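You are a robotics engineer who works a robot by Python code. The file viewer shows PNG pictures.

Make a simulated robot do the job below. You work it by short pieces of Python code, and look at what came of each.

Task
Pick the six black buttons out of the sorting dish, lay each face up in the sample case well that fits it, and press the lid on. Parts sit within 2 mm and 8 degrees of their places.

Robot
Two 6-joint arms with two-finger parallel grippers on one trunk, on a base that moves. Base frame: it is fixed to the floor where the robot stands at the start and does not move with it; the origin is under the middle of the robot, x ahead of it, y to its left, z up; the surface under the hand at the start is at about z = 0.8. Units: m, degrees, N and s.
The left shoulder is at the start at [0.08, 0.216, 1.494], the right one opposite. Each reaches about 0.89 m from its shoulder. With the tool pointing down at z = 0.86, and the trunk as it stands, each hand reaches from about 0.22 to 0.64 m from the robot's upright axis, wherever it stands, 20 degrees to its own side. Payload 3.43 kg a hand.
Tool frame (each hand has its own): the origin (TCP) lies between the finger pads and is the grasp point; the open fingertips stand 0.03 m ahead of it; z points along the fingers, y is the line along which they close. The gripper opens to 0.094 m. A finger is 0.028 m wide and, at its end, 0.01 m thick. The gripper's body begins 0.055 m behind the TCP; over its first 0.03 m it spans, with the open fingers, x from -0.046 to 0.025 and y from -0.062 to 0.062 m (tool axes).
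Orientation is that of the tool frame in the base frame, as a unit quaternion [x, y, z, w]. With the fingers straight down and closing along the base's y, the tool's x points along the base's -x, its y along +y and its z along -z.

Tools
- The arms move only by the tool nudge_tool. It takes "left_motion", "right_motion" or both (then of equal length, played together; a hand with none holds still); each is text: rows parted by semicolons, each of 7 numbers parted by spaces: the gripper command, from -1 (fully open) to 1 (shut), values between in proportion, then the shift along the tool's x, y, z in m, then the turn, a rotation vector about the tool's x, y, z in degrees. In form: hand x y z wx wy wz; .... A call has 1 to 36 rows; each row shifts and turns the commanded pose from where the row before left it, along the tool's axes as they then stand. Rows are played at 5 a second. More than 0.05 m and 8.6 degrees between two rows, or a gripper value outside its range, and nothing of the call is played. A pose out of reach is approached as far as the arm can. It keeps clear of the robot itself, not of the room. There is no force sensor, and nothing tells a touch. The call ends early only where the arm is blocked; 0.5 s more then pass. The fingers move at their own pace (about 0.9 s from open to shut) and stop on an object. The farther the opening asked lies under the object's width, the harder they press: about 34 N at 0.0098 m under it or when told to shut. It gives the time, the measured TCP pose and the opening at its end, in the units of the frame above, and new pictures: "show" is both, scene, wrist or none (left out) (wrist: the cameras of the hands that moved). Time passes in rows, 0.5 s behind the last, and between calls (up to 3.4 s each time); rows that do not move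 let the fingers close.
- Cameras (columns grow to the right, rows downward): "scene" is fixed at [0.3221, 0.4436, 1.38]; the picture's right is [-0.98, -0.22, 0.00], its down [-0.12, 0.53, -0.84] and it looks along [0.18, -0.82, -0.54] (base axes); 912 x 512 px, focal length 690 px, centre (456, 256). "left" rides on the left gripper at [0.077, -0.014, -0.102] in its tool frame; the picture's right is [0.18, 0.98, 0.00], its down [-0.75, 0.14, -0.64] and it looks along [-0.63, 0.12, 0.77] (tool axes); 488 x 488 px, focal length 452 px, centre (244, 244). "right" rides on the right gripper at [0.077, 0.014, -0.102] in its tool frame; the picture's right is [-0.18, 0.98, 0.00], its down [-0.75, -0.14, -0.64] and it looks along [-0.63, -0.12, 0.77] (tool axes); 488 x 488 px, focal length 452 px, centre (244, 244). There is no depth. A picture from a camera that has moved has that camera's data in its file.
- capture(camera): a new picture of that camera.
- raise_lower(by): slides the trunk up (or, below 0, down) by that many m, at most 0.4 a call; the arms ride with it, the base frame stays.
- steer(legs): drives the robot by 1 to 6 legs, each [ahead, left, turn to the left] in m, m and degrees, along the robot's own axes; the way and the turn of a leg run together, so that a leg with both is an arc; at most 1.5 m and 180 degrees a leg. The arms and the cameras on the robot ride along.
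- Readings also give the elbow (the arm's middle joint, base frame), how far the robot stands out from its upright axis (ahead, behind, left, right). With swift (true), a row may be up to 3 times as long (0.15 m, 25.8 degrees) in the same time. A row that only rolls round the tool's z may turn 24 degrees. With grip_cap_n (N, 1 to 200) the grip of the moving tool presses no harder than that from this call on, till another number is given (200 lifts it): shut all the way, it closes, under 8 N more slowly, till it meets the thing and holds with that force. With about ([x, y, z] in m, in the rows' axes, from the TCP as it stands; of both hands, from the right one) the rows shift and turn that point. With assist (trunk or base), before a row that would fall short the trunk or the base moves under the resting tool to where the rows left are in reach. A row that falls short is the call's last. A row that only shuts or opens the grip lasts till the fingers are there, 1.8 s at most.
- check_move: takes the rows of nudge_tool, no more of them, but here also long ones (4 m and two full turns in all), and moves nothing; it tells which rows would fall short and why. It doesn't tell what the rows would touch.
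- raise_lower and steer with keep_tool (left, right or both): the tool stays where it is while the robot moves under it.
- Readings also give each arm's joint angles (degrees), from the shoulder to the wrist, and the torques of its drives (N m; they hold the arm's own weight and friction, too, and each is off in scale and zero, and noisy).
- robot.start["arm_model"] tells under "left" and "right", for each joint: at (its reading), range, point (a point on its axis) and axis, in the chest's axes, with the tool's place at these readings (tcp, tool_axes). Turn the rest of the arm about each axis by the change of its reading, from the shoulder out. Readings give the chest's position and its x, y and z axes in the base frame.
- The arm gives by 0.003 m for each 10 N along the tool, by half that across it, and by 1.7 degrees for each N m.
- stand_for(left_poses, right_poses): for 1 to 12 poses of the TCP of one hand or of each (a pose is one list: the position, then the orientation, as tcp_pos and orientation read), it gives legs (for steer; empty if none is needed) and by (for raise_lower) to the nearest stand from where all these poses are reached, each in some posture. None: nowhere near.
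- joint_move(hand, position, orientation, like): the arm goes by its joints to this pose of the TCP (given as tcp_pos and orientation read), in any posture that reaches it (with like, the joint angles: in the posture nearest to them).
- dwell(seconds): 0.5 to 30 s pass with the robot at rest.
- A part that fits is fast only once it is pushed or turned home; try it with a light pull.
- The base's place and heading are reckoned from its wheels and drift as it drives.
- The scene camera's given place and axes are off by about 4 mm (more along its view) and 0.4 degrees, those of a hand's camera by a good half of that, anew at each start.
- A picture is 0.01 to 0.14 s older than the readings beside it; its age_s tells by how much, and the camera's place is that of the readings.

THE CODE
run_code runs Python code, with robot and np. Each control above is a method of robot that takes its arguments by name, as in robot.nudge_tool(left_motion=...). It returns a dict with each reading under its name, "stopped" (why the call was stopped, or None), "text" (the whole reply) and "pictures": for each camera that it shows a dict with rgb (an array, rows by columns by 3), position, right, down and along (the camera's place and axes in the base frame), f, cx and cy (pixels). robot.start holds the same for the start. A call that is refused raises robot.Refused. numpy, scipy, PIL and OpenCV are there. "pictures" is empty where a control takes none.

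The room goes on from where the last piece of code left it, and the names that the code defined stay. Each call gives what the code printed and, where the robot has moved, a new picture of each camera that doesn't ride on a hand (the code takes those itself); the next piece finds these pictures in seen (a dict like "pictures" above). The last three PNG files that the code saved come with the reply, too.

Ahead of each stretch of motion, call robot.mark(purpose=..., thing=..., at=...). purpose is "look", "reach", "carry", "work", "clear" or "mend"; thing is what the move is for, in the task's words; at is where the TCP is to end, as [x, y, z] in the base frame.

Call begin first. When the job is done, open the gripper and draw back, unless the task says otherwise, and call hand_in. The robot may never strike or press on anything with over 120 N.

Request:
begin()

```text
The code runs in /workdir/runs/start0.
clock: 0.0
left_tcp_pos: [0.5199, -0.0101, 1.0698]
left_orientation: [0.001, 1.0, 0.0, 0.0]
left_grip_width: 0.094
left_joint angles: [-27.2, 25.2, 0.0, 88.4, 0.0, -113.6, 27.2]
left_joint torques: [-0.35, 14.94, 0.05, 7.91, -0.05, 0.08, 0.01]
left_elbow: [0.2486, 0.1327, 1.1809]
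right_tcp_pos: [0.3339, -0.3559, 1.022]
right_orientation: [0.0, 1.0, 0.0, 0.0]
right_grip_width: 0.0941
right_joint angles: [28.8, -8.2, 0.0, 122.6, 0.0, -114.4, -28.8]
right_joint torques: [0.32, 4.94, 0.07, 7.09, 0.02, -0.04, -0.07]
right_elbow: [0.0677, -0.2081, 1.13]
trunk travel left (down, up): [-0.825, 0.015]
robot x, y, heading: [-0.0029, 0.0018, 0.0]
stands out: [0.571, 0.333, 0.31, 0.417]
chest position: [0.0009, -0.0003, 1.4932]
chest axes: [[1.0, 0.0, -0.0002], [0.0, 1.0, 0.0001], [0.0002, -0.0001, 1.0]]
at 0 s; pictures: scene
```

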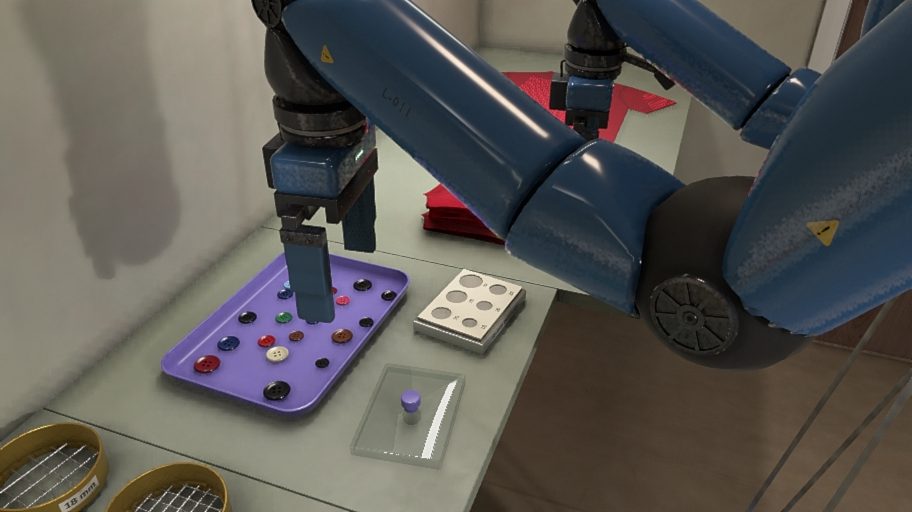

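```python
from PIL import Image
import cv2, json
print(robot.start.keys())
P={}
for c in ['scene','left','right']:
    r=robot.capture(camera=c)
    p=r['pictures'][c]; P[c]=p
    print(c,{k:v for k,v in p.items() if k!='rgb'})
def save(p,name,s=2,box=None):
    im=Image.fromarray(p['rgb'].astype(np.uint8))
    if box: im=im.crop(box)
    im=im.resize((int(im.width*s),int(im.height*s)),Image.BICUBIC); im.save(name)
save(P['scene'],'s.png',3,(140,230,580,490))
save(P['left'],'l.png',2)
save(P['right'],'r.png',1.5)
print(r['text'])
print(robot.start['arm_model'])
```

```text
dict_keys(['stopped', 'text', 'clock', 'left_tcp_pos', 'left_orientation', 'left_grip_width', 'left_joint angles', 'left_joint torques', 'left_elbow', 'right_tcp_pos', 'right_orientation', 'right_grip_width', 'right_joint angles', 'right_joint torques', 'right_elbow', 'trunk travel left (down, up)', 'robot x, y, heading', 'stands out', 'chest position', 'chest axes', 'pictures', 'arm_model'])
scene {'position': array([0.3221, 0.4436, 1.38  ]), 'right': array([-0.9766, -0.2152,  0.    ]), 'down': array([-0.1165,  0.5287, -0.8408]), 'along': array([ 0.1809, -0.8211, -0.5414]), 'f': 690.0, 'cx': 456.0, 'cy': 256.0, 'age_s': 0.021}
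left {'position': array([ 0.4427, -0.0241,  1.172 ]), 'right': array([-1.846e-01,  9.828e-01,  9.000e-04]), 'down': array([0.7545, 0.1411, 0.641 ]), 'along': array([ 0.6298,  0.119 , -0.7676]), 'f': 452.4, 'cx': 244.0, 'cy': 244.0, 'age_s': 0.044}
right {'position': array([ 0.257 , -0.3402,  1.1248]), 'right': array([ 0.1845,  0.9828, -0.0021]), 'down': array([ 0.754 , -0.1402,  0.6418]), 'along': array([ 0.6305, -0.12  , -0.7669]), 'f': 452.4, 'cx': 244.0, 'cy': 244.0, 'age_s': 0.036}
taken
{'left': {'at': [-27.19, 25.16, 0.0, 88.43, 0.0, -113.59, 27.19], 'range': [[-107.0, 107.0], [-66.0, 124.0], [0.0, 0.0], [2.0, 147.0], [-164.0, 164.0], [-115.0, 115.0], [-172.0, 172.0]], 'point': [[0.0797, 0.2157, 0.1021], [0.0797, 0.2157, 0.0002], [0.1209, 0.1946, -0.0982], [0.2466, 0.13, -0.3121], [0.3426, 0.0807, -0.3053], [0.5187, -0.0097, -0.2188], [0.5187, -0.0097, -0.2888]], 'axis': [[-0.0002, 0.0001, 1.0], [-0.4569, -0.8895, 0.0], [0.0, 0.0, 0.0], [-0.4569, -0.8895, 0.0], [-0.8151, 0.4187, -0.4004], [-0.4569, -0.8895, -0.0001], [-0.0002, 0.0, 1.0]], 'slides': [False, False, False, False, False, False, False], 'tcp': [0.5187, -0.0097, -0.4238], 'tool_axes': [[-1.0, 0.0, -0.0002], [0.0, 1.0, 0.0], [0.0002, 0.0, -1.0]]}, 'right': {'at': [28.82, -8.18, 0.0, 122.58, -0.01, -114.39, -28.81], 'range': [[-107.0, 107.0], [-66.0, 124.0], [0.0, 0.0], [2.0, 147.0], [-164.0, 164.0], [-115.0, 115.0], [-172.0, 172.0]], 'point': [[0.0797, -0.2155, 0.1021], [0.0797, -0.2155, 0.0002], [0.0662, -0.2081, -0.1074], [0.0667, -0.2083, -0.3638], [0.1612, -0.2603, -0.3555], [0.3335, -0.3551, -0.2663], [0.3335, -0.3551, -0.3363]], 'axis': [[0.0002, -0.0001, -1.0], [-0.482, -0.8762, 0.0], [0.0, 0.0, 0.0], [-0.482, -0.8762, 0.0], [0.7979, -0.4389, 0.4132], [-0.482, -0.8762, 0.0001], [0.0002, -0.0002, -1.0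]], 'slides': [False, False, False, False, False, False, False], 'tcp': [0.3335, -0.3551, -0.4713], 'tool_axes': [[-1.0, 0.0001, -0.0002], [0.0001, 1.0, -0.0002], [0.0002, -0.0002, -1.0]]}}
at 0 s; pictures: s.png, l.png, r.png
```

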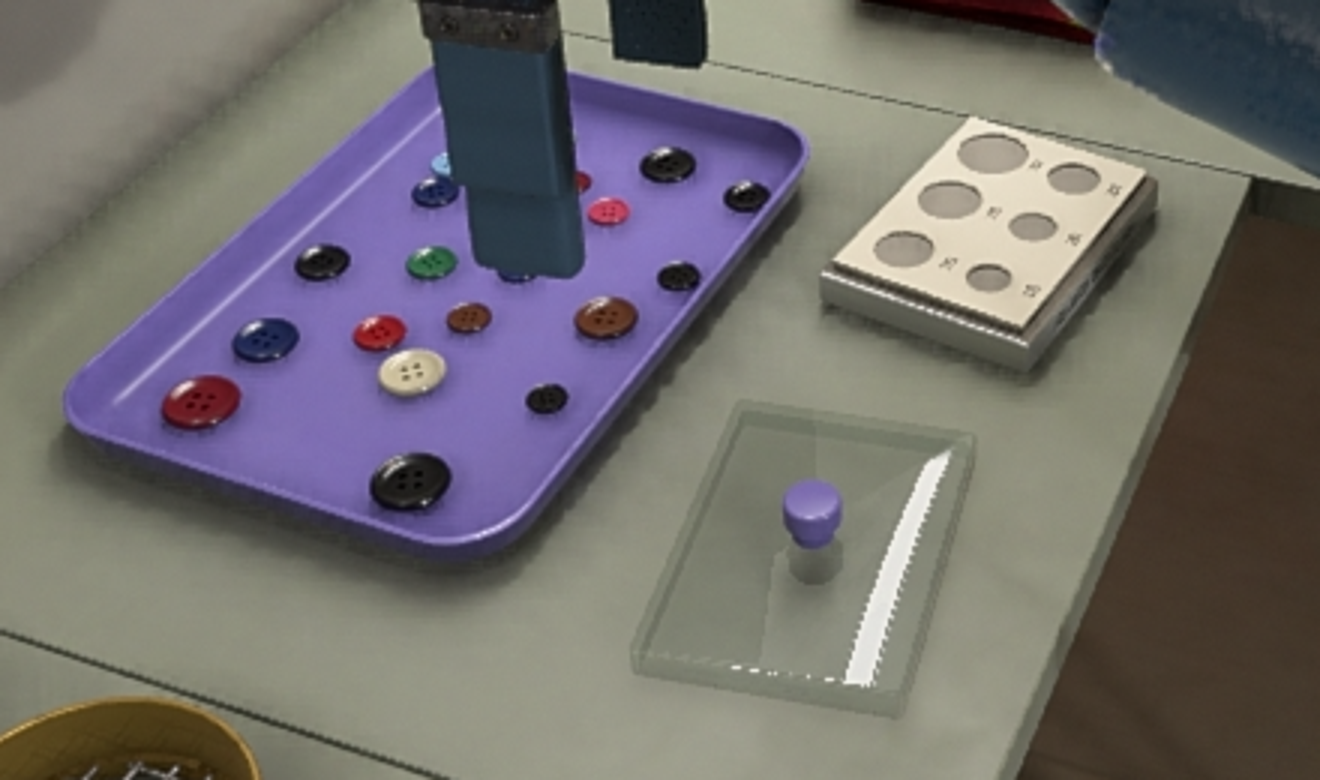

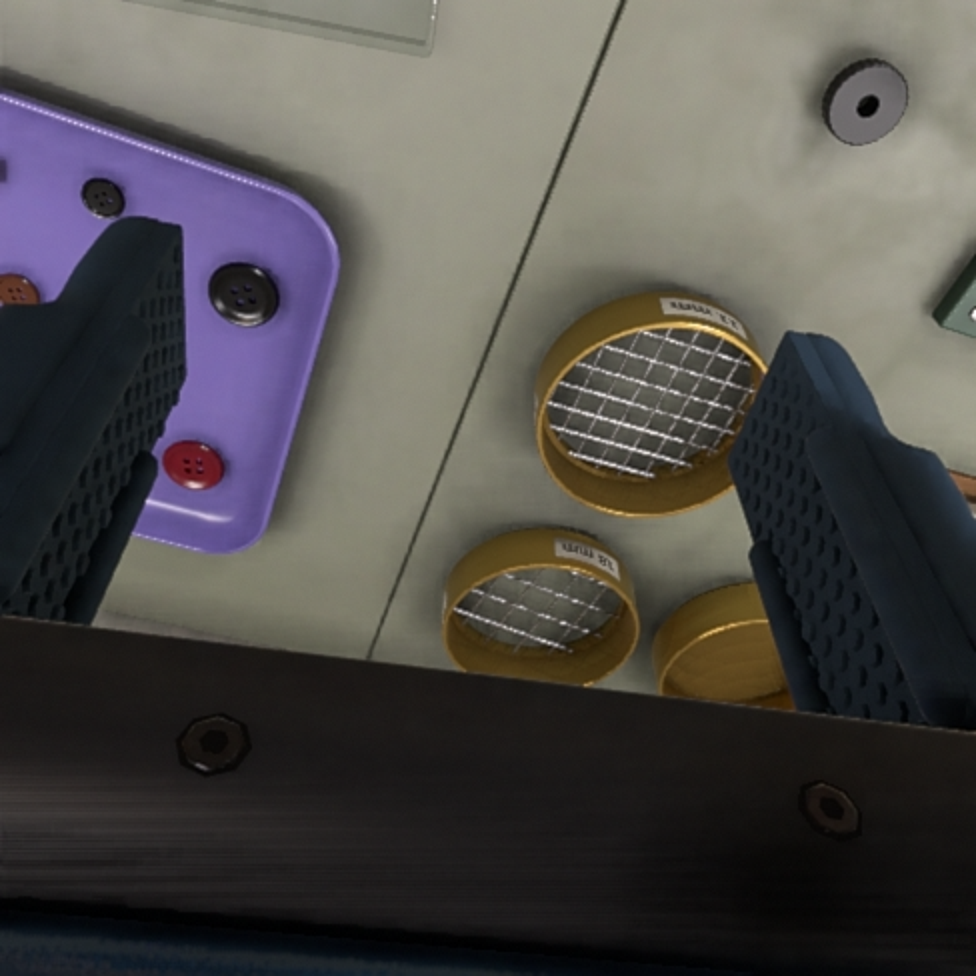

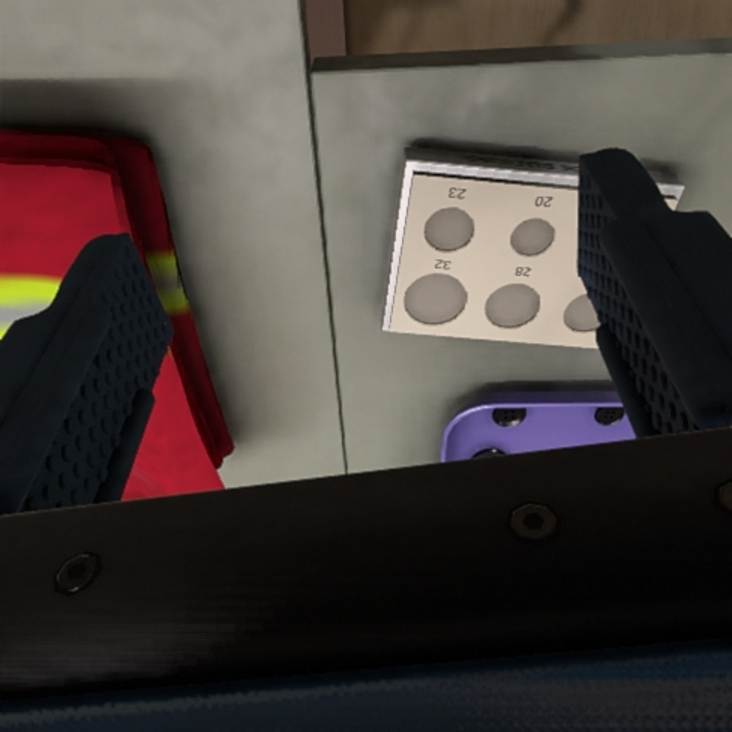

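```python
def ray(p,u,v):
    d=p['along']+p['right']*(u-p['cx'])/p['f']+p['down']*(v-p['cy'])/p['f']
    return np.array(p['position']),d/np.linalg.norm(d)
def onz(p,u,v,z):
    o,d=ray(p,u,v); return o+d*(z-o[2])/d[2]
def proj(p,X):
    q=np.array(X)-p['position']; z=q@p['along']
    return np.array([p['cx']+p['f']*(q@p['right'])/z,p['cy']+p['f']*(q@p['down'])/z])
def tri(obs):
    A=np.zeros((3,3));b=np.zeros(3)
    for p,u,v in obs:
        o,d=ray(p,u,v);M=np.eye(3)-np.outer(d,d);A+=M;b+=M@o
    X=np.linalg.solve(A,b)
    return X,[np.round(proj(p,X)-[u,v],1) for p,u,v in obs]
np.set_printoptions(precision=4,suppress=True)
def ortho(p,z,x0,x1,y0,y1,res=0.0004):
    # picture: up = +x, left = +y
    xs=np.arange(x1,x0,-res); ys=np.arange(y1,y0,-res)
    X,Y=np.meshgrid(xs,ys,indexing='ij')
    q=np.stack([X,Y,np.full_like(X,z)],-1)-p['position']
    zz=q@p['along']
    u=p['cx']+p['f']*(q@p['right'])/zz-0.5; v=p['cy']+p['f']*(q@p['down'])/zz-0.5
    return cv2.remap(p['rgb'].astype(np.uint8),u.astype(np.float32),v.astype(np.float32),cv2.INTER_CUBIC)
def grid(im,x1,y1,res,step=0.05):
    im=im.copy();H,W=im.shape[:2]
    for x in np.arange(np.floor(x1/step)*step,x1-H*res,-step):
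        r=int(round((x1-x)/res)); cv2.line(im,(0,r),(12,r),(255,255,0),1); cv2.putText(im,'%.2f'%x,(14,r+4),0,0.45,(255,255,0),1)
    for y in np.arange(np.floor(y1/step)*step,y1-W*res,-step):
        c=int(round((y1-y)/res)); cv2.line(im,(c,0),(c,12),(255,255,0),1); cv2.putText(im,'%.2f'%y,(c-15,26),0,0.45,(255,255,0),1)
    return im
Image.fromarray(grid(ortho(P['scene'],0.805,0.28,0.80,-0.45,0.1,0.0005),0.80,0.1,0.0005)).save('a.png')
save(P['right'],'r.png',5,(240,80,480,320))
save(P['scene'],'s.png',8,(400,255,540,365))
S=P['scene'];L=P['left'];R=P['right']
print(tri([(S,140+411/3,230+481/3),(L,244/2,294/2)]))
print(tri([(S,140+547/3,230+398/3),(L,103/2,198/2)]))
print(tri([(S,140+201/3,230+402/3),(L,194/2,465/2)]))
print(tri([(S,140+992/3,230+153/3),(R,435/1.5,298/1.5)]))
print(tri([(S,140+1072/3,230+179/3),(R,449/1.5,229/1.5)]))
print(tri([(S,140+1033/3,230+226/3),(R,532/1.5,237/1.5)]))
print(tri([(S,140+949/3,230+199/3),(R,512/1.5,305/1.5)]))
```

```text
(array([ 0.6553, -0.0958,  0.8047]), [array([1.7, 0.9]), array([-0.2,  2.5])])
(array([ 0.6219, -0.1547,  0.8034]), [array([1.7, 0.8]), array([0. , 2.8])])
(array([ 0.7604, -0.1204,  0.8038]), [array([1.3, 1.2]), array([-0.5,  2. ])])
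(array([ 0.4716, -0.3432,  0.8196]), [array([1.8, 1.7]), array([-0.4,  4.2])])
(array([ 0.4312, -0.3312,  0.8196]), [array([1.9, 1.5]), array([-0.4,  4.5])])
(array([ 0.4424, -0.2903,  0.8208]), [array([1.8, 1.4]), array([-0.4,  4. ])])
(array([ 0.4835, -0.3023,  0.8201]), [array([1.8, 1.7]), array([-0.5,  4.1])])
at 0 s; pictures: a.png, r.png, s.png
```

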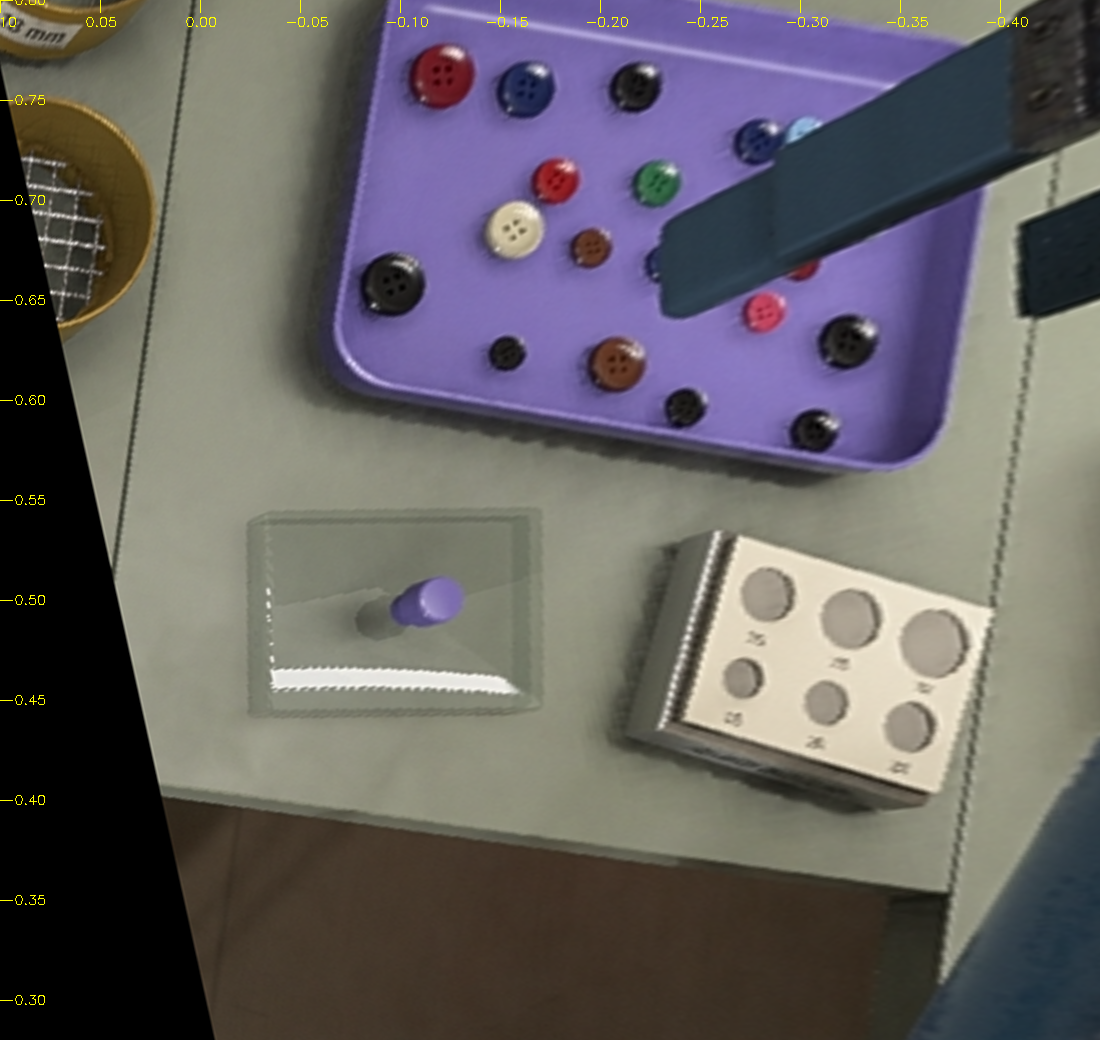

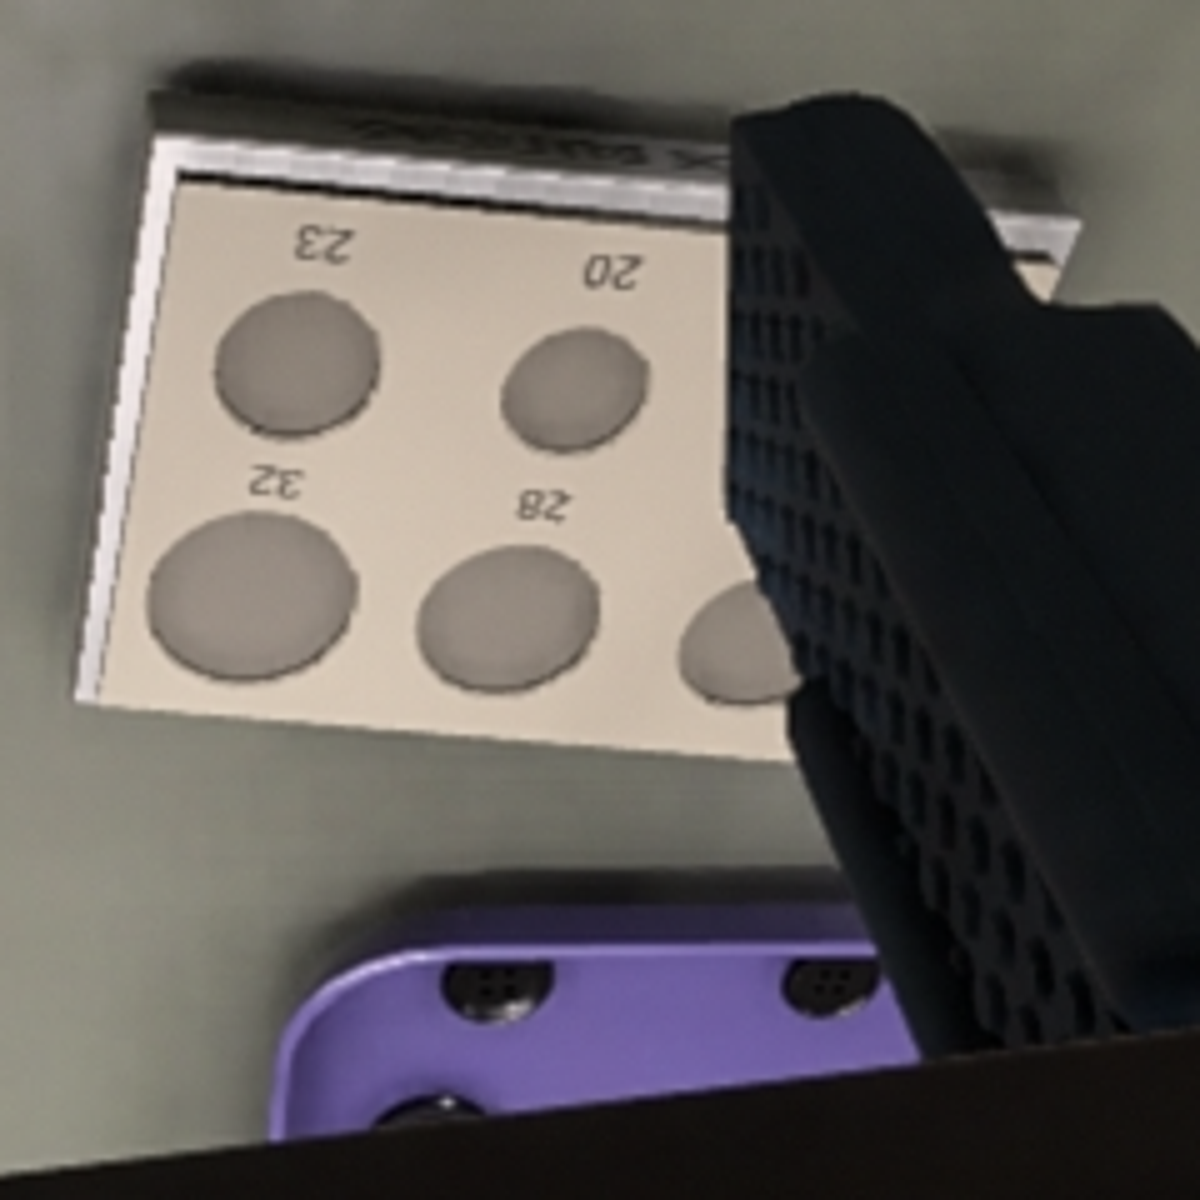

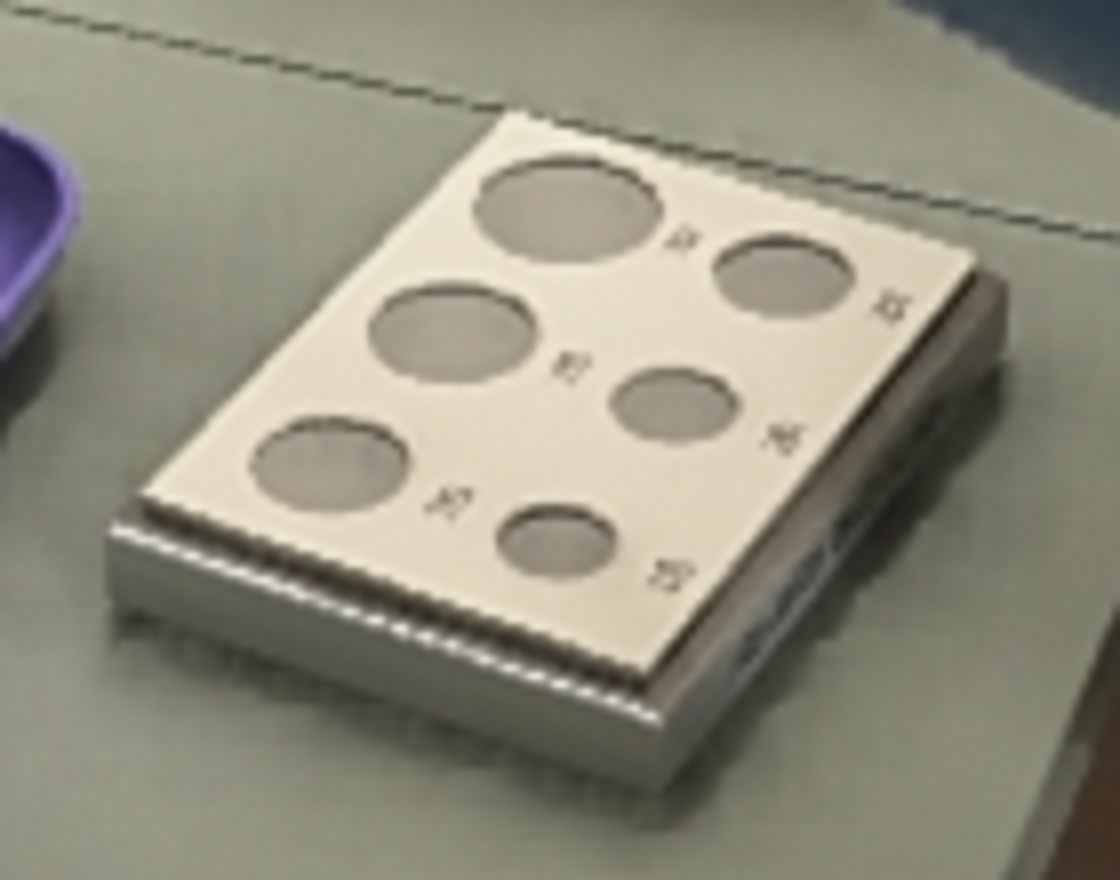

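```python
from scipy.spatial.transform import Rotation as Ro, Slerp
def Rdown(yaw,tilt=0):
    return Ro.from_euler('z',yaw,degrees=True)*Ro.from_euler('y',-tilt,degrees=True)*Ro.from_quat([0,1,0,0])
def pose(p,yaw): return list(map(float,p))+list(map(float,Rdown(yaw).as_quat()))
poses=[pose([0.757,-0.217,0.832],0),pose([0.757,-0.217,0.89],0),pose([0.657,-0.096,0.832],85),pose([0.431,-0.331,0.85],-15),pose([0.431,-0.331,0.90],-15),pose([0.49,-0.09,0.85],0),pose([0.49,-0.09,0.9],0)]
r=robot.stand_for(right_poses=poses); print(r['text'])
def chk(b,t,p):
    sh=np.array([0.08+b,-0.216,1.494+t]); w=np.array(p)+[0,0,0.205]
    h=np.linalg.norm((w-sh)[:2]); v=sh[2]-w[2]; d=np.hypot(h,v)
    if d>0.684: return None
    a=np.degrees(np.arccos((0.32**2+d*d-0.3643**2)/(2*0.32*d))); el=180-np.degrees(np.arccos((0.32**2+0.3643**2-d*d)/(2*0.32*0.3643)))
    return int(round(el)),int(round(90+a-np.degrees(np.arctan2(v,h))))
for b,t in [(0.08,-0.16),(0.1,-0.13),(0.12,-0.1),(0.12,-0.12),(0.14,-0.08)]:
    print(b,t,[chk(b,t,p[:3]) for p in poses], chk(b,t,[0.46,-0.3,0.93]), chk(b,t,[0.62,-0.2,0.95]))
for uv in [(556,290),(600,300),(672,185),(690,85),(480,480),(470,505)]:
    print(uv,onz(S,*uv,0.8))
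save(S,'s.png',3,(440,200,912,512))
save(S,'a.png',7,(180,265,410,410))
save(L,'l.png',6,(0,70,180,260))
```

```text
legs: [[0.225, 0.15, 0.0]]
by: -0.1
0.08 -0.16 [(26, 77), (40, 90), (61, 92), (108, 105), (114, 115), (98, 105), (104, 114)] (115, 121) (88, 116)
0.1 -0.13 [(29, 76), (43, 88), (61, 89), (106, 100), (113, 109), (97, 100), (104, 109)] (115, 115) (89, 113)
0.12 -0.1 [(30, 73), (45, 86), (60, 85), (103, 94), (111, 103), (95, 95), (103, 104)] (114, 109) (90, 109)
0.12 -0.12 [(36, 78), (49, 90), (64, 89), (107, 97), (114, 107), (98, 98), (106, 107)] (116, 113) (93, 113)
0.14 -0.08 [(33, 73), (48, 85), (61, 83), (102, 89), (111, 98), (94, 91), (103, 100)] (113, 105) (92, 107)
(556, 290) [ 0.3556 -0.3786  0.8   ]
(600, 300) [ 0.2925 -0.3677  0.8   ]
(672, 185) [ 0.1782 -0.7586  0.8   ]
(690, 85) [ 0.1106 -1.3417  0.8   ]
(480, 480) [ 0.3998 -0.0243  0.8   ]
(470, 505) [0.4038 0.0079 0.8   ]
at 0 s; pictures: scene, s.png, a.png, l.png
```

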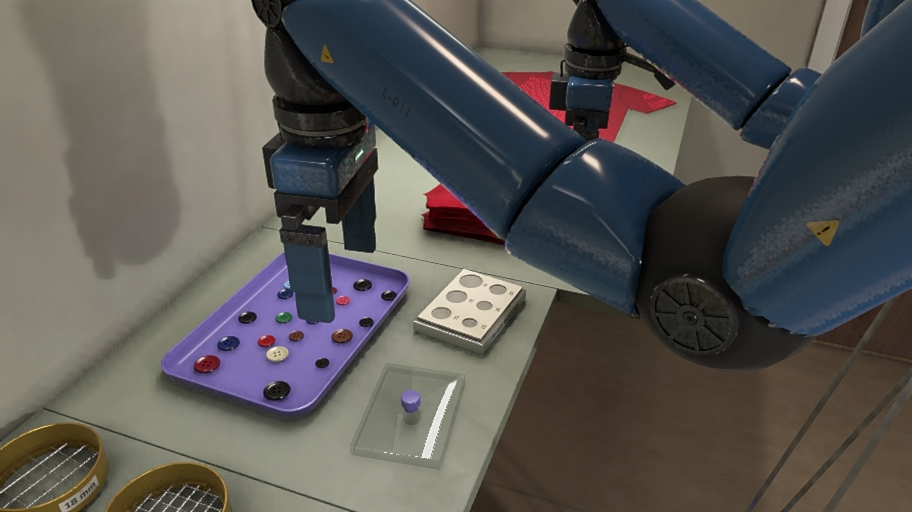

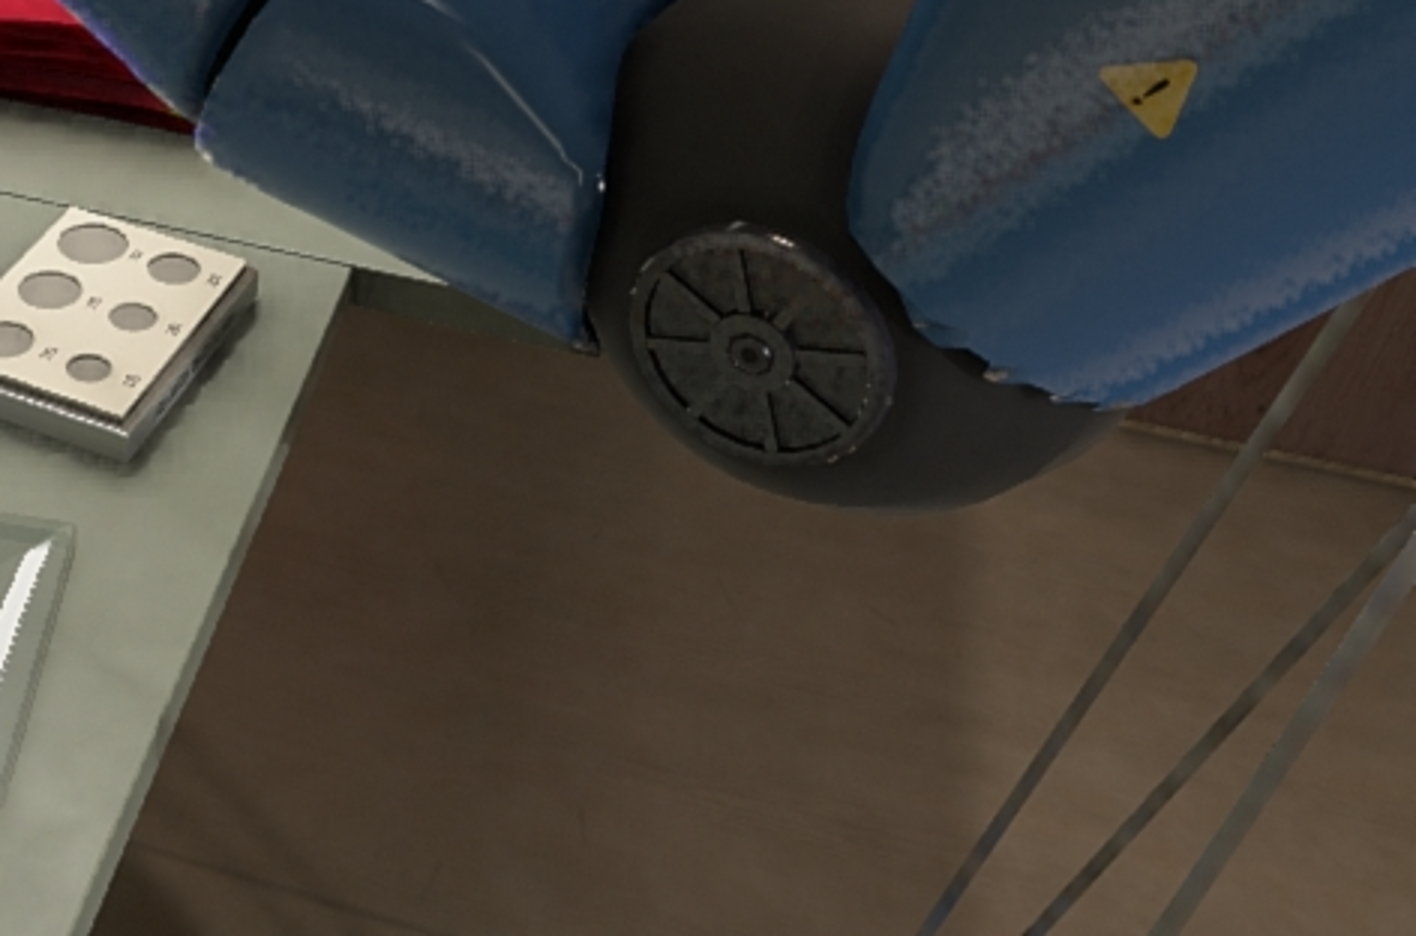

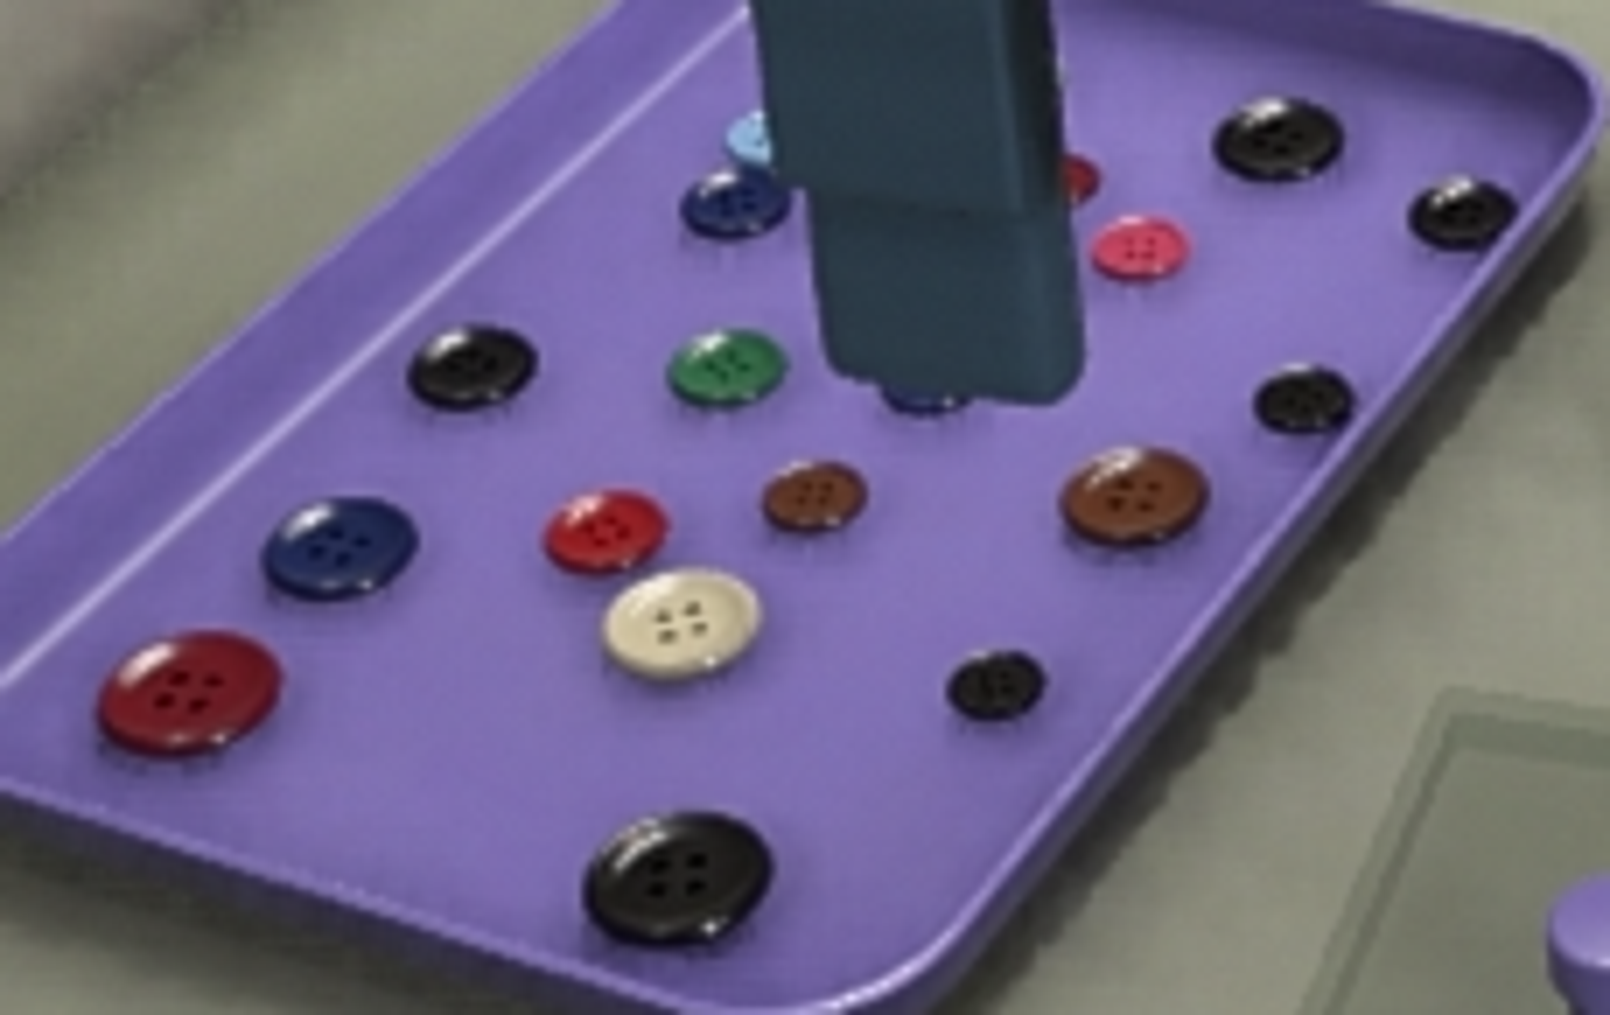

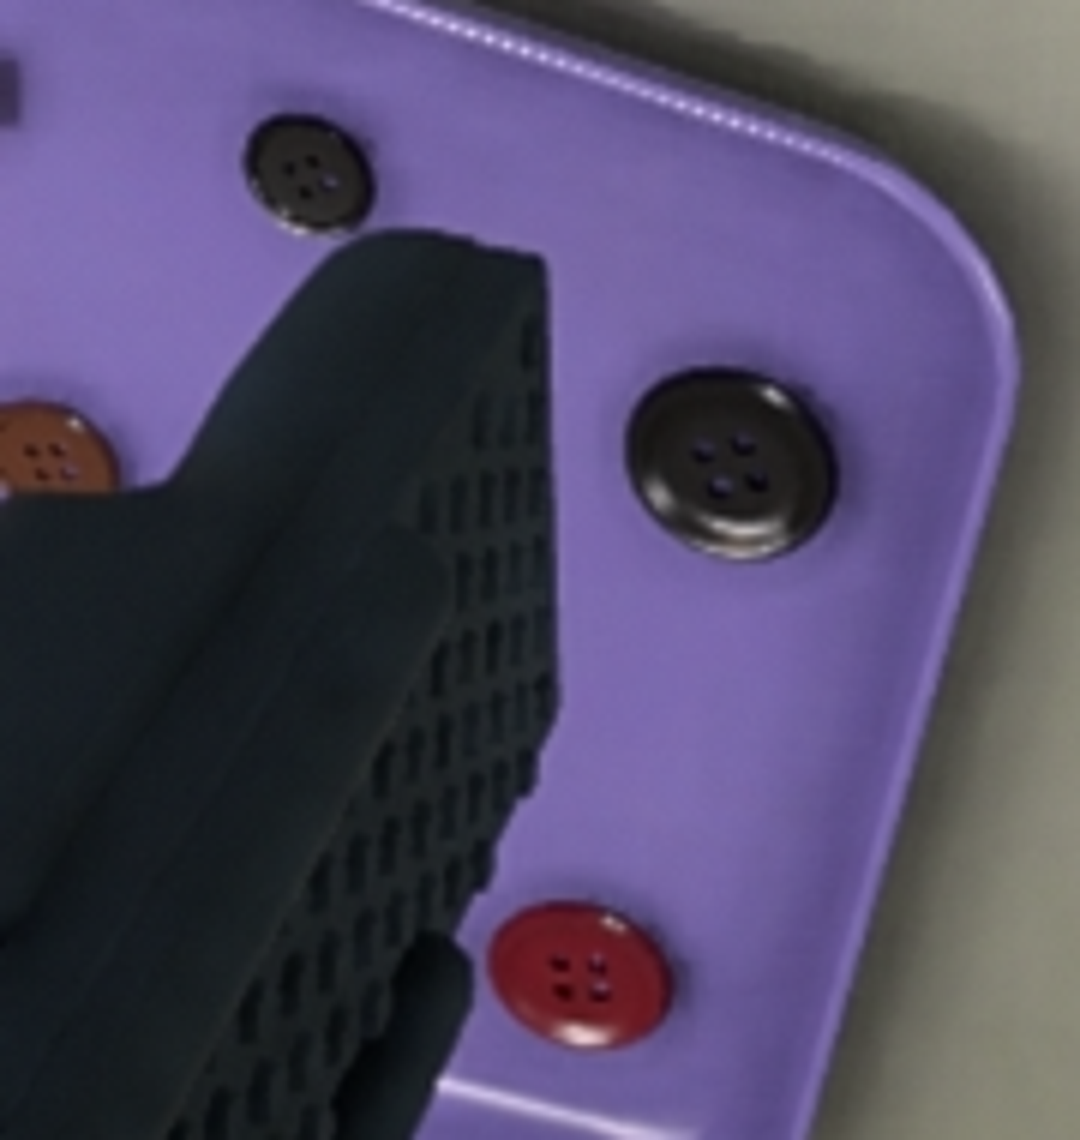

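```python
def cur(hand,r):
    return np.array(r[hand+'_tcp_pos'],float),Ro.from_quat(r[hand+'_orientation'])
def rows_from(p0,R0,seq):
    out=[];p,Rr=p0,R0
    for q,Q,g in seq:
        d=Rr.inv().apply(np.array(q)-p); w=(Rr.inv()*Q).as_rotvec(degrees=True)
        out.append('%.4f %.6f %.6f %.6f %.4f %.4f %.4f'%(g,*d,*w)); p,Rr=np.array(q),Q
    return '; '.join(out)
p0,R0=cur('right',robot.start)
for b,t in [(0.12,-0.12)]:
    off=np.array([-b,0,-t])
    seq=[([0.657,-0.096,0.90],83),([0.657,-0.096,0.83],83),([0.657,-0.096,0.89],83),([0.47,-0.343,0.89],75),([0.47,-0.343,0.85],75),([0.757,-0.217,0.89],0),([0.757,-0.217,0.83],0),([0.757,-0.217,0.89],0),([0.431,-0.331,0.89],-15),([0.431,-0.331,0.85],-15),([0.49,-0.09,0.91],0),([0.49,-0.09,0.85],0)]
    r=robot.check_move(right_motion=rows_from(p0,R0,[(np.array(q)+off,Rdown(y),0) for q,y in seq])); print(r['text'])
for p in poses:
    print(p[:3],robot.stand_for(right_poses=[p])['text'].replace('\n',' '))
```

```text
right hand would fall short: row 1, 2, 3 (row 1: the arm would meet the other arm; short by 0.005 m and 1.0 degrees; another posture of the arm reaches the last pose; with assist the robot looks for a place from which the rows are in reach)
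[0.757, -0.217, 0.832] legs: [[0.225, 0.0, 0.0]] by: -0.2
[0.757, -0.217, 0.89] legs: [[0.225, 0.0, 0.0]] by: -0.1
[0.657, -0.096, 0.832] legs: [[0.15, 0.0, 0.0]] by: -0.2
[0.431, -0.331, 0.85] legs: [] by: -0.1
[0.431, -0.331, 0.9] legs: [] by: 0.0
[0.49, -0.09, 0.85] legs: [] by: -0.2
[0.49, -0.09, 0.9] legs: [[0.075, 0.0, 0.0]] by: 0.0
at 0 s; pictures: scene
```

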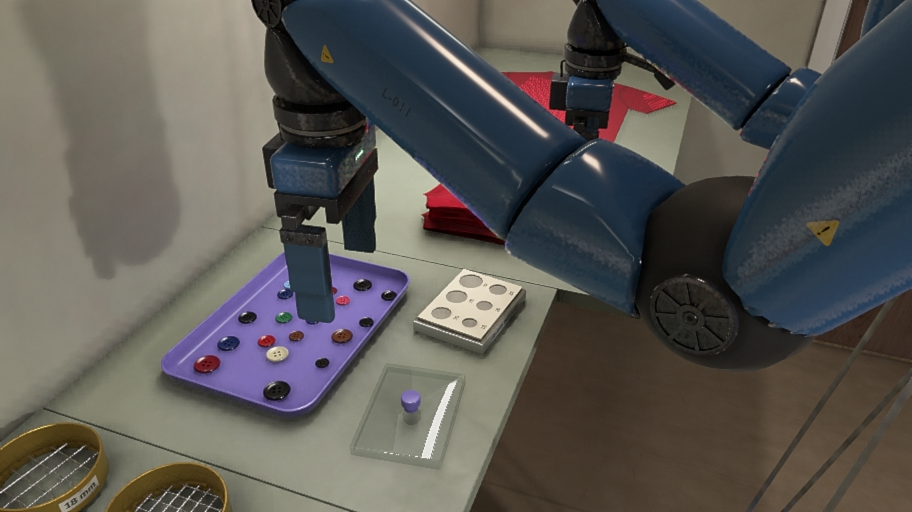

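```python
CMD={h:cur(h,robot.start) for h in ['left','right']}
GR={'left':-1.0,'right':-1.0}
LAST=robot.start
def g_of(w): return float(np.clip(1-2*w/0.094,-1,1))
def path(p0,R0,wps,v=0.04,w=7.5,n=None,rad=0.03,rot_span=(0,1)):
    # wps: list of positions; the last item is (pos,R). Rounded corners, eased speed.
    pts=[np.array(p0,float)]+[np.array(q,float) for q in wps[:-1]]+[np.array(wps[-1][0],float)]; R1=wps[-1][1]
    D=[pts[0]]
    for i in range(1,len(pts)-1):
        a,b,c=pts[i-1],pts[i],pts[i+1]
        la,lc=np.linalg.norm(b-a),np.linalg.norm(c-b)
        s=b+(a-b)/la*min(rad,la*0.5); e=b+(c-b)/lc*min(rad,lc*0.5)
        for t in np.linspace(0,1,12): D.append((1-t)**2*s+2*t*(1-t)*b+t*t*e)
    D.append(pts[-1]); D=np.array(D)
    s=np.r_[0,np.cumsum(np.linalg.norm(np.diff(D,axis=0),axis=1)+1e-9)]
    rv=(R1*R0.inv()).as_rotvec(); ang=np.degrees(np.linalg.norm(rv))
    def prof(n):
        k=np.arange(n)+0.5; sp=np.minimum(1,np.minimum(k/1.5,(n-k)/2.0)); return np.cumsum(sp)/sp.sum()
    def rf(u): return np.clip((u-rot_span[0])/(rot_span[1]-rot_span[0]),0,1)
    if n is None:
        n=1
        while True:
            u=np.r_[0,prof(n)]
            if np.diff(u).max()*s[-1]<=v and np.diff(rf(u)).max()*ang<=w: break
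            n+=1
    return [(np.array([np.interp(x*s[-1],s,D[:,j]) for j in range(3)]),Ro.from_rotvec(rv*rf(x))*R0) for x in prof(n)]
def play(seqs,show=None,**kw):
    global LAST
    a={h+'_motion':rows_from(*CMD[h],s) for h,s in seqs.items()}
    if show: a['show']=show
    r=robot.nudge_tool(**a,**kw); LAST=r
    for h,s in seqs.items():
        CMD[h]=(np.array(s[-1][0]),s[-1][1]); GR[h]=s[-1][2]
        p,Q=cur(h,r)
        print(h,'n',len(s),'stopped',r['stopped'],'pos',p,'err mm',(p-CMD[h][0])*1000,'rot err',(Q*CMD[h][1].inv()).as_rotvec(degrees=True).round(2),'w',r[h+'_grip_width'],'t',r['clock'])
    return r
sl=path(*CMD['left'],[([0.318,0.382,1.02],Rdown(35))],n=16)
sr=path(*CMD['right'],[([0.657-0.125,-0.096,1.045],Rdown(83))],n=16)
sl=[(p,Q,-1) for p,Q in sl]; sr=[(p,Q,g_of(0.046)) for p,Q in sr]
print(robot.check_move(left_motion=rows_from(*CMD['left'],sl),right_motion=rows_from(*CMD['right'],sr))['text'])
```

```text
left hand would fall short: row 3, 4, 6 (row 3: joint 5 at its end (1 is at the shoulder); short by 0.032 m and 2.0 degrees; another posture of the arm reaches the last pose; with assist the robot looks for a place from which the rows are in reach)
at 0 s; pictures: scene
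```

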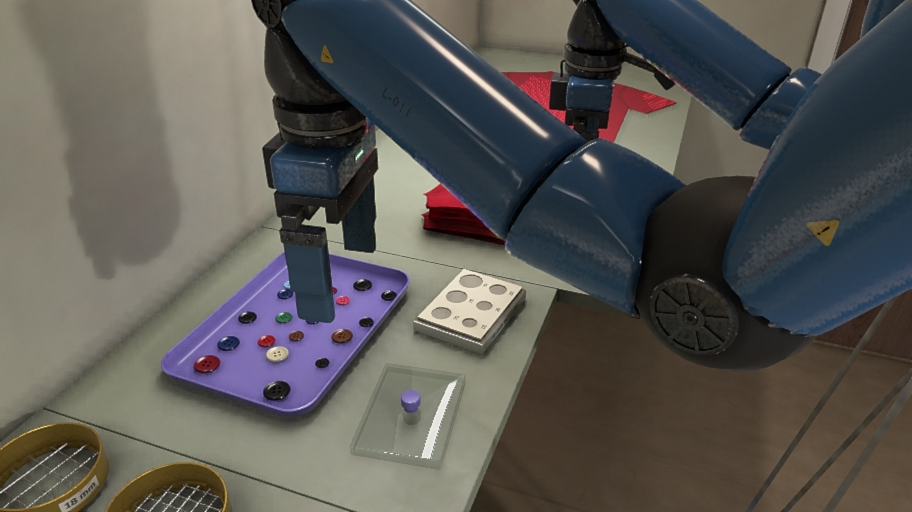

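```python
n=16;k=np.arange(n)+0.5; sp=np.minimum(1,np.minimum(k/1.5,(n-k)/2.0)); U=np.cumsum(sp)/sp.sum()
sl=[]
for u in U:
    a=np.radians(-27.2+62.2*u); rr=0.494+(0.33-0.494)*u
    Q=Ro.from_euler('z',35*u,degrees=True)*Ro.from_euler('y',-15*min(1,u*1.3),degrees=True)*Ro.from_quat([0,1,0,0])
    sl.append((np.array([0.08+rr*np.cos(a),0.216+rr*np.sin(a),1.07-0.02*u]),Q,-1))
t=robot.check_move(left_motion=rows_from(*CMD['left'],sl),right_motion=rows_from(*CMD['right'],sr))['text']; print(t)
if 'fall short' not in t or 'no row' in t.lower():
    robot.mark(purpose='reach',thing='black button (32 mm)',at=[0.657,-0.096,0.935])
    r=play({'left':sl,'right':sr},show='wrist')
    V0=r['pictures']; save(V0['left'],'l.png',1.5); save(V0['right'],'r.png',2)
    print(r['text'])
```

```text
every row is in reach
left n 16 stopped None pos [0.3487 0.4056 1.0484] err mm [-1.6202  0.3198 -1.6   ] rot err [-0.08  0.16 -0.03] w 0.094 t 3.6
right n 16 stopped None pos [ 0.5316 -0.0949  1.046 ] err mm [-0.4  1.1  1. ] rot err [-0.08  0.09  0.19] w 0.0461 t 3.6
clock: 3.6
left_tcp_pos: [0.3487, 0.4056, 1.0484]
left_orientation: [-0.298, 0.946, 0.039, 0.123]
left_grip_width: 0.094
left_joint angles: [35.3, -9.1, 0.0, 127.3, 0.2, -103.4, -0.3]
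left_joint torques: [-0.68, 5.37, -0.09, 7.56, -0.09, 0.33, 0.02]
left_elbow: [0.0618, 0.2043, 1.1282]
right_tcp_pos: [0.5316, -0.0949, 1.046]
right_orientation: [-0.664, 0.748, 0.0, -0.001]
right_grip_width: 0.0461
right_joint angles: [-15.0, 20.0, 0.0, 91.9, -0.1, -112.0, -68.1]
right_joint torques: [0.18, 13.41, 0.04, 7.12, -0.06, -0.08, -0.04]
right_elbow: [0.2337, -0.1729, 1.1669]
left joints allow a turn about the tool's z of: [170.0, -170.0]
right joints allow a turn about the tool's z of: [240.0, -100.0]
trunk travel left (down, up): [-0.825, 0.015]
robot x, y, heading: [-0.0029, 0.0018, 0.0]
stands out: [0.582, 0.333, 0.465, 0.304]
chest position: [0.0008, -0.0002, 1.4932]
chest axes: [[1.0, 0.0, -0.0002], [0.0, 1.0, 0.0], [0.0002, 0.0, 1.0]]
at 4 s; pictures: scene, l.png, r.png
```

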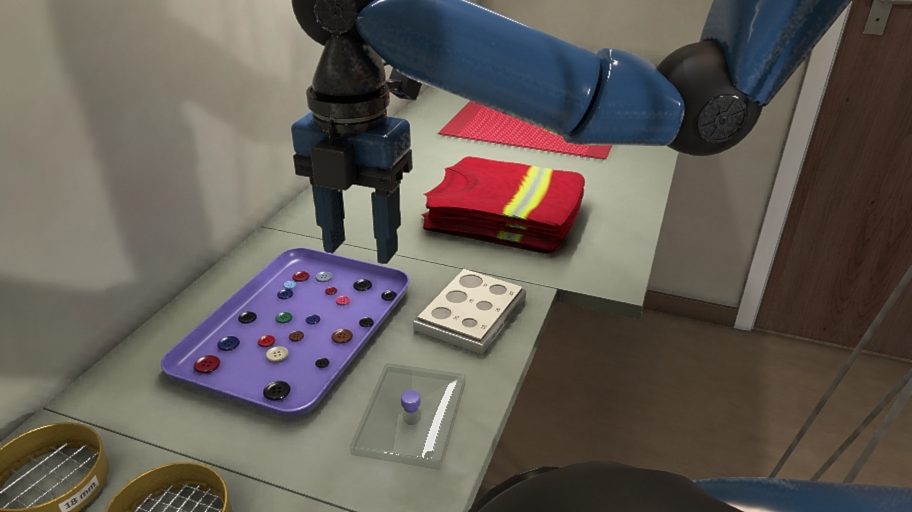

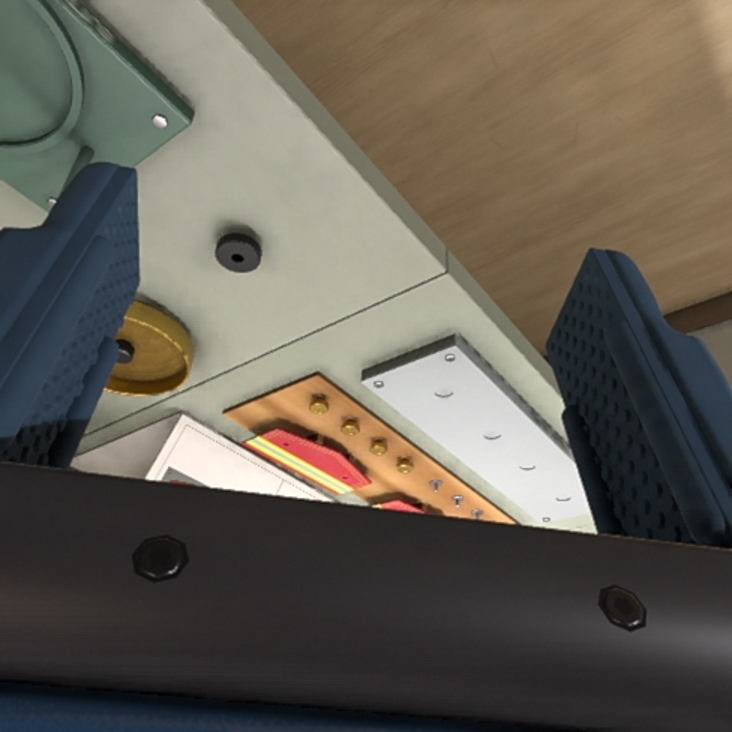

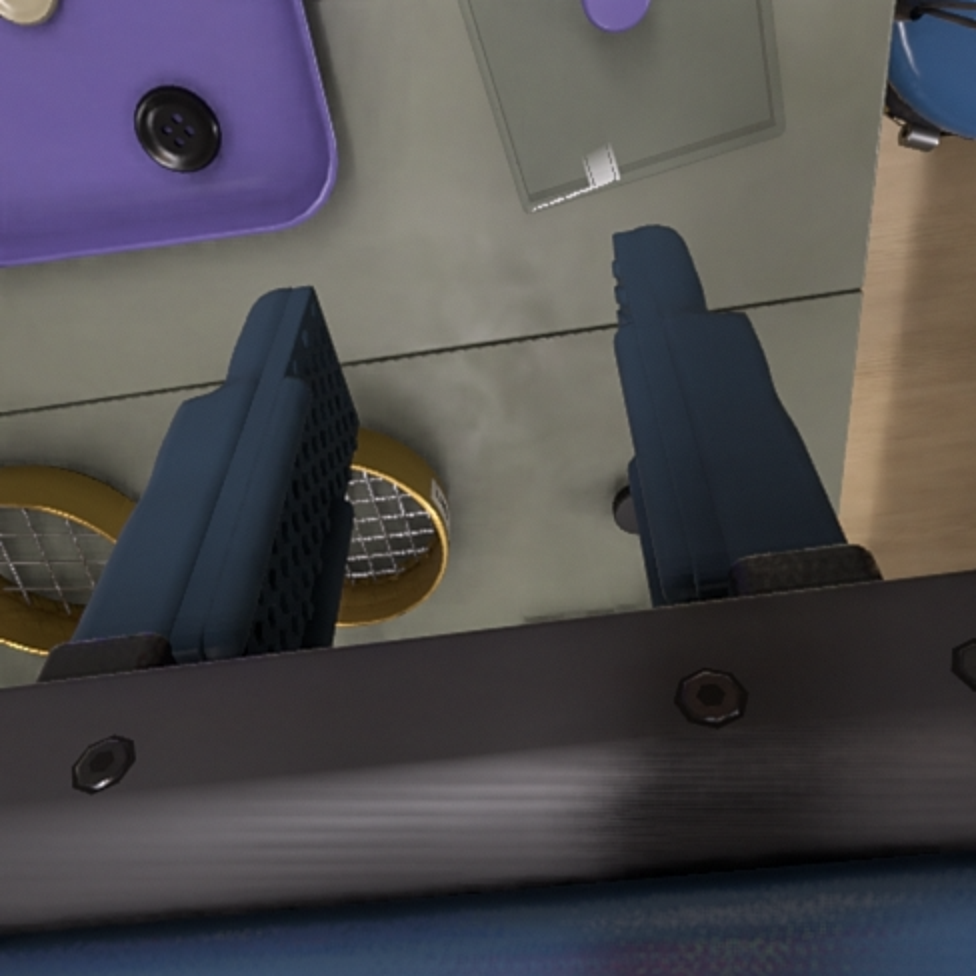

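```python
S1=seen['scene']
pl=V0['left']
for uv in [(192,112),(160,121),(88,152),(238,250),(447,270),(75,0),(50,205),(0,140)]:
    print(uv,onz(pl,uv[0]/1.5,uv[1]/1.5,0.81))
print('L0 green corner',onz(L,936/2,315/2,0.81), 'wheel',onz(L,866/2,103/2,0.81))
for z in [0.1,0.2,0.3]: print(onz(V0['right'],890/2,80/2,z))
Image.fromarray(grid(ortho(S1,0.805,0.38,0.82,-0.42,0.0,0.0004),0.82,0.0,0.0004)).save('a.png')
save(V0['right'],'r.png',8,(50,25,130,105))
```

```text
(192, 112) [0.5075 0.4154 0.81  ]
(160, 121) [0.5253 0.4065 0.81  ]
(88, 152) [0.5744 0.3888 0.81  ]
(238, 250) [0.5734 0.4949 0.81  ]
(447, 270) [0.483  0.6014 0.81  ]
(75, 0) [0.4974 0.3437 0.81  ]
(50, 205) [0.6302 0.3913 0.81  ]
(0, 140) [0.6044 0.3501 0.81  ]
L0 green corner [0.6031 0.2113 0.81  ] wheel [0.5233 0.1393 0.81  ]
[0.1766 0.2424 0.1   ]
[0.2083 0.2031 0.2   ]
[0.2399 0.1638 0.3   ]
at 4 s; pictures: a.png, r.png
```

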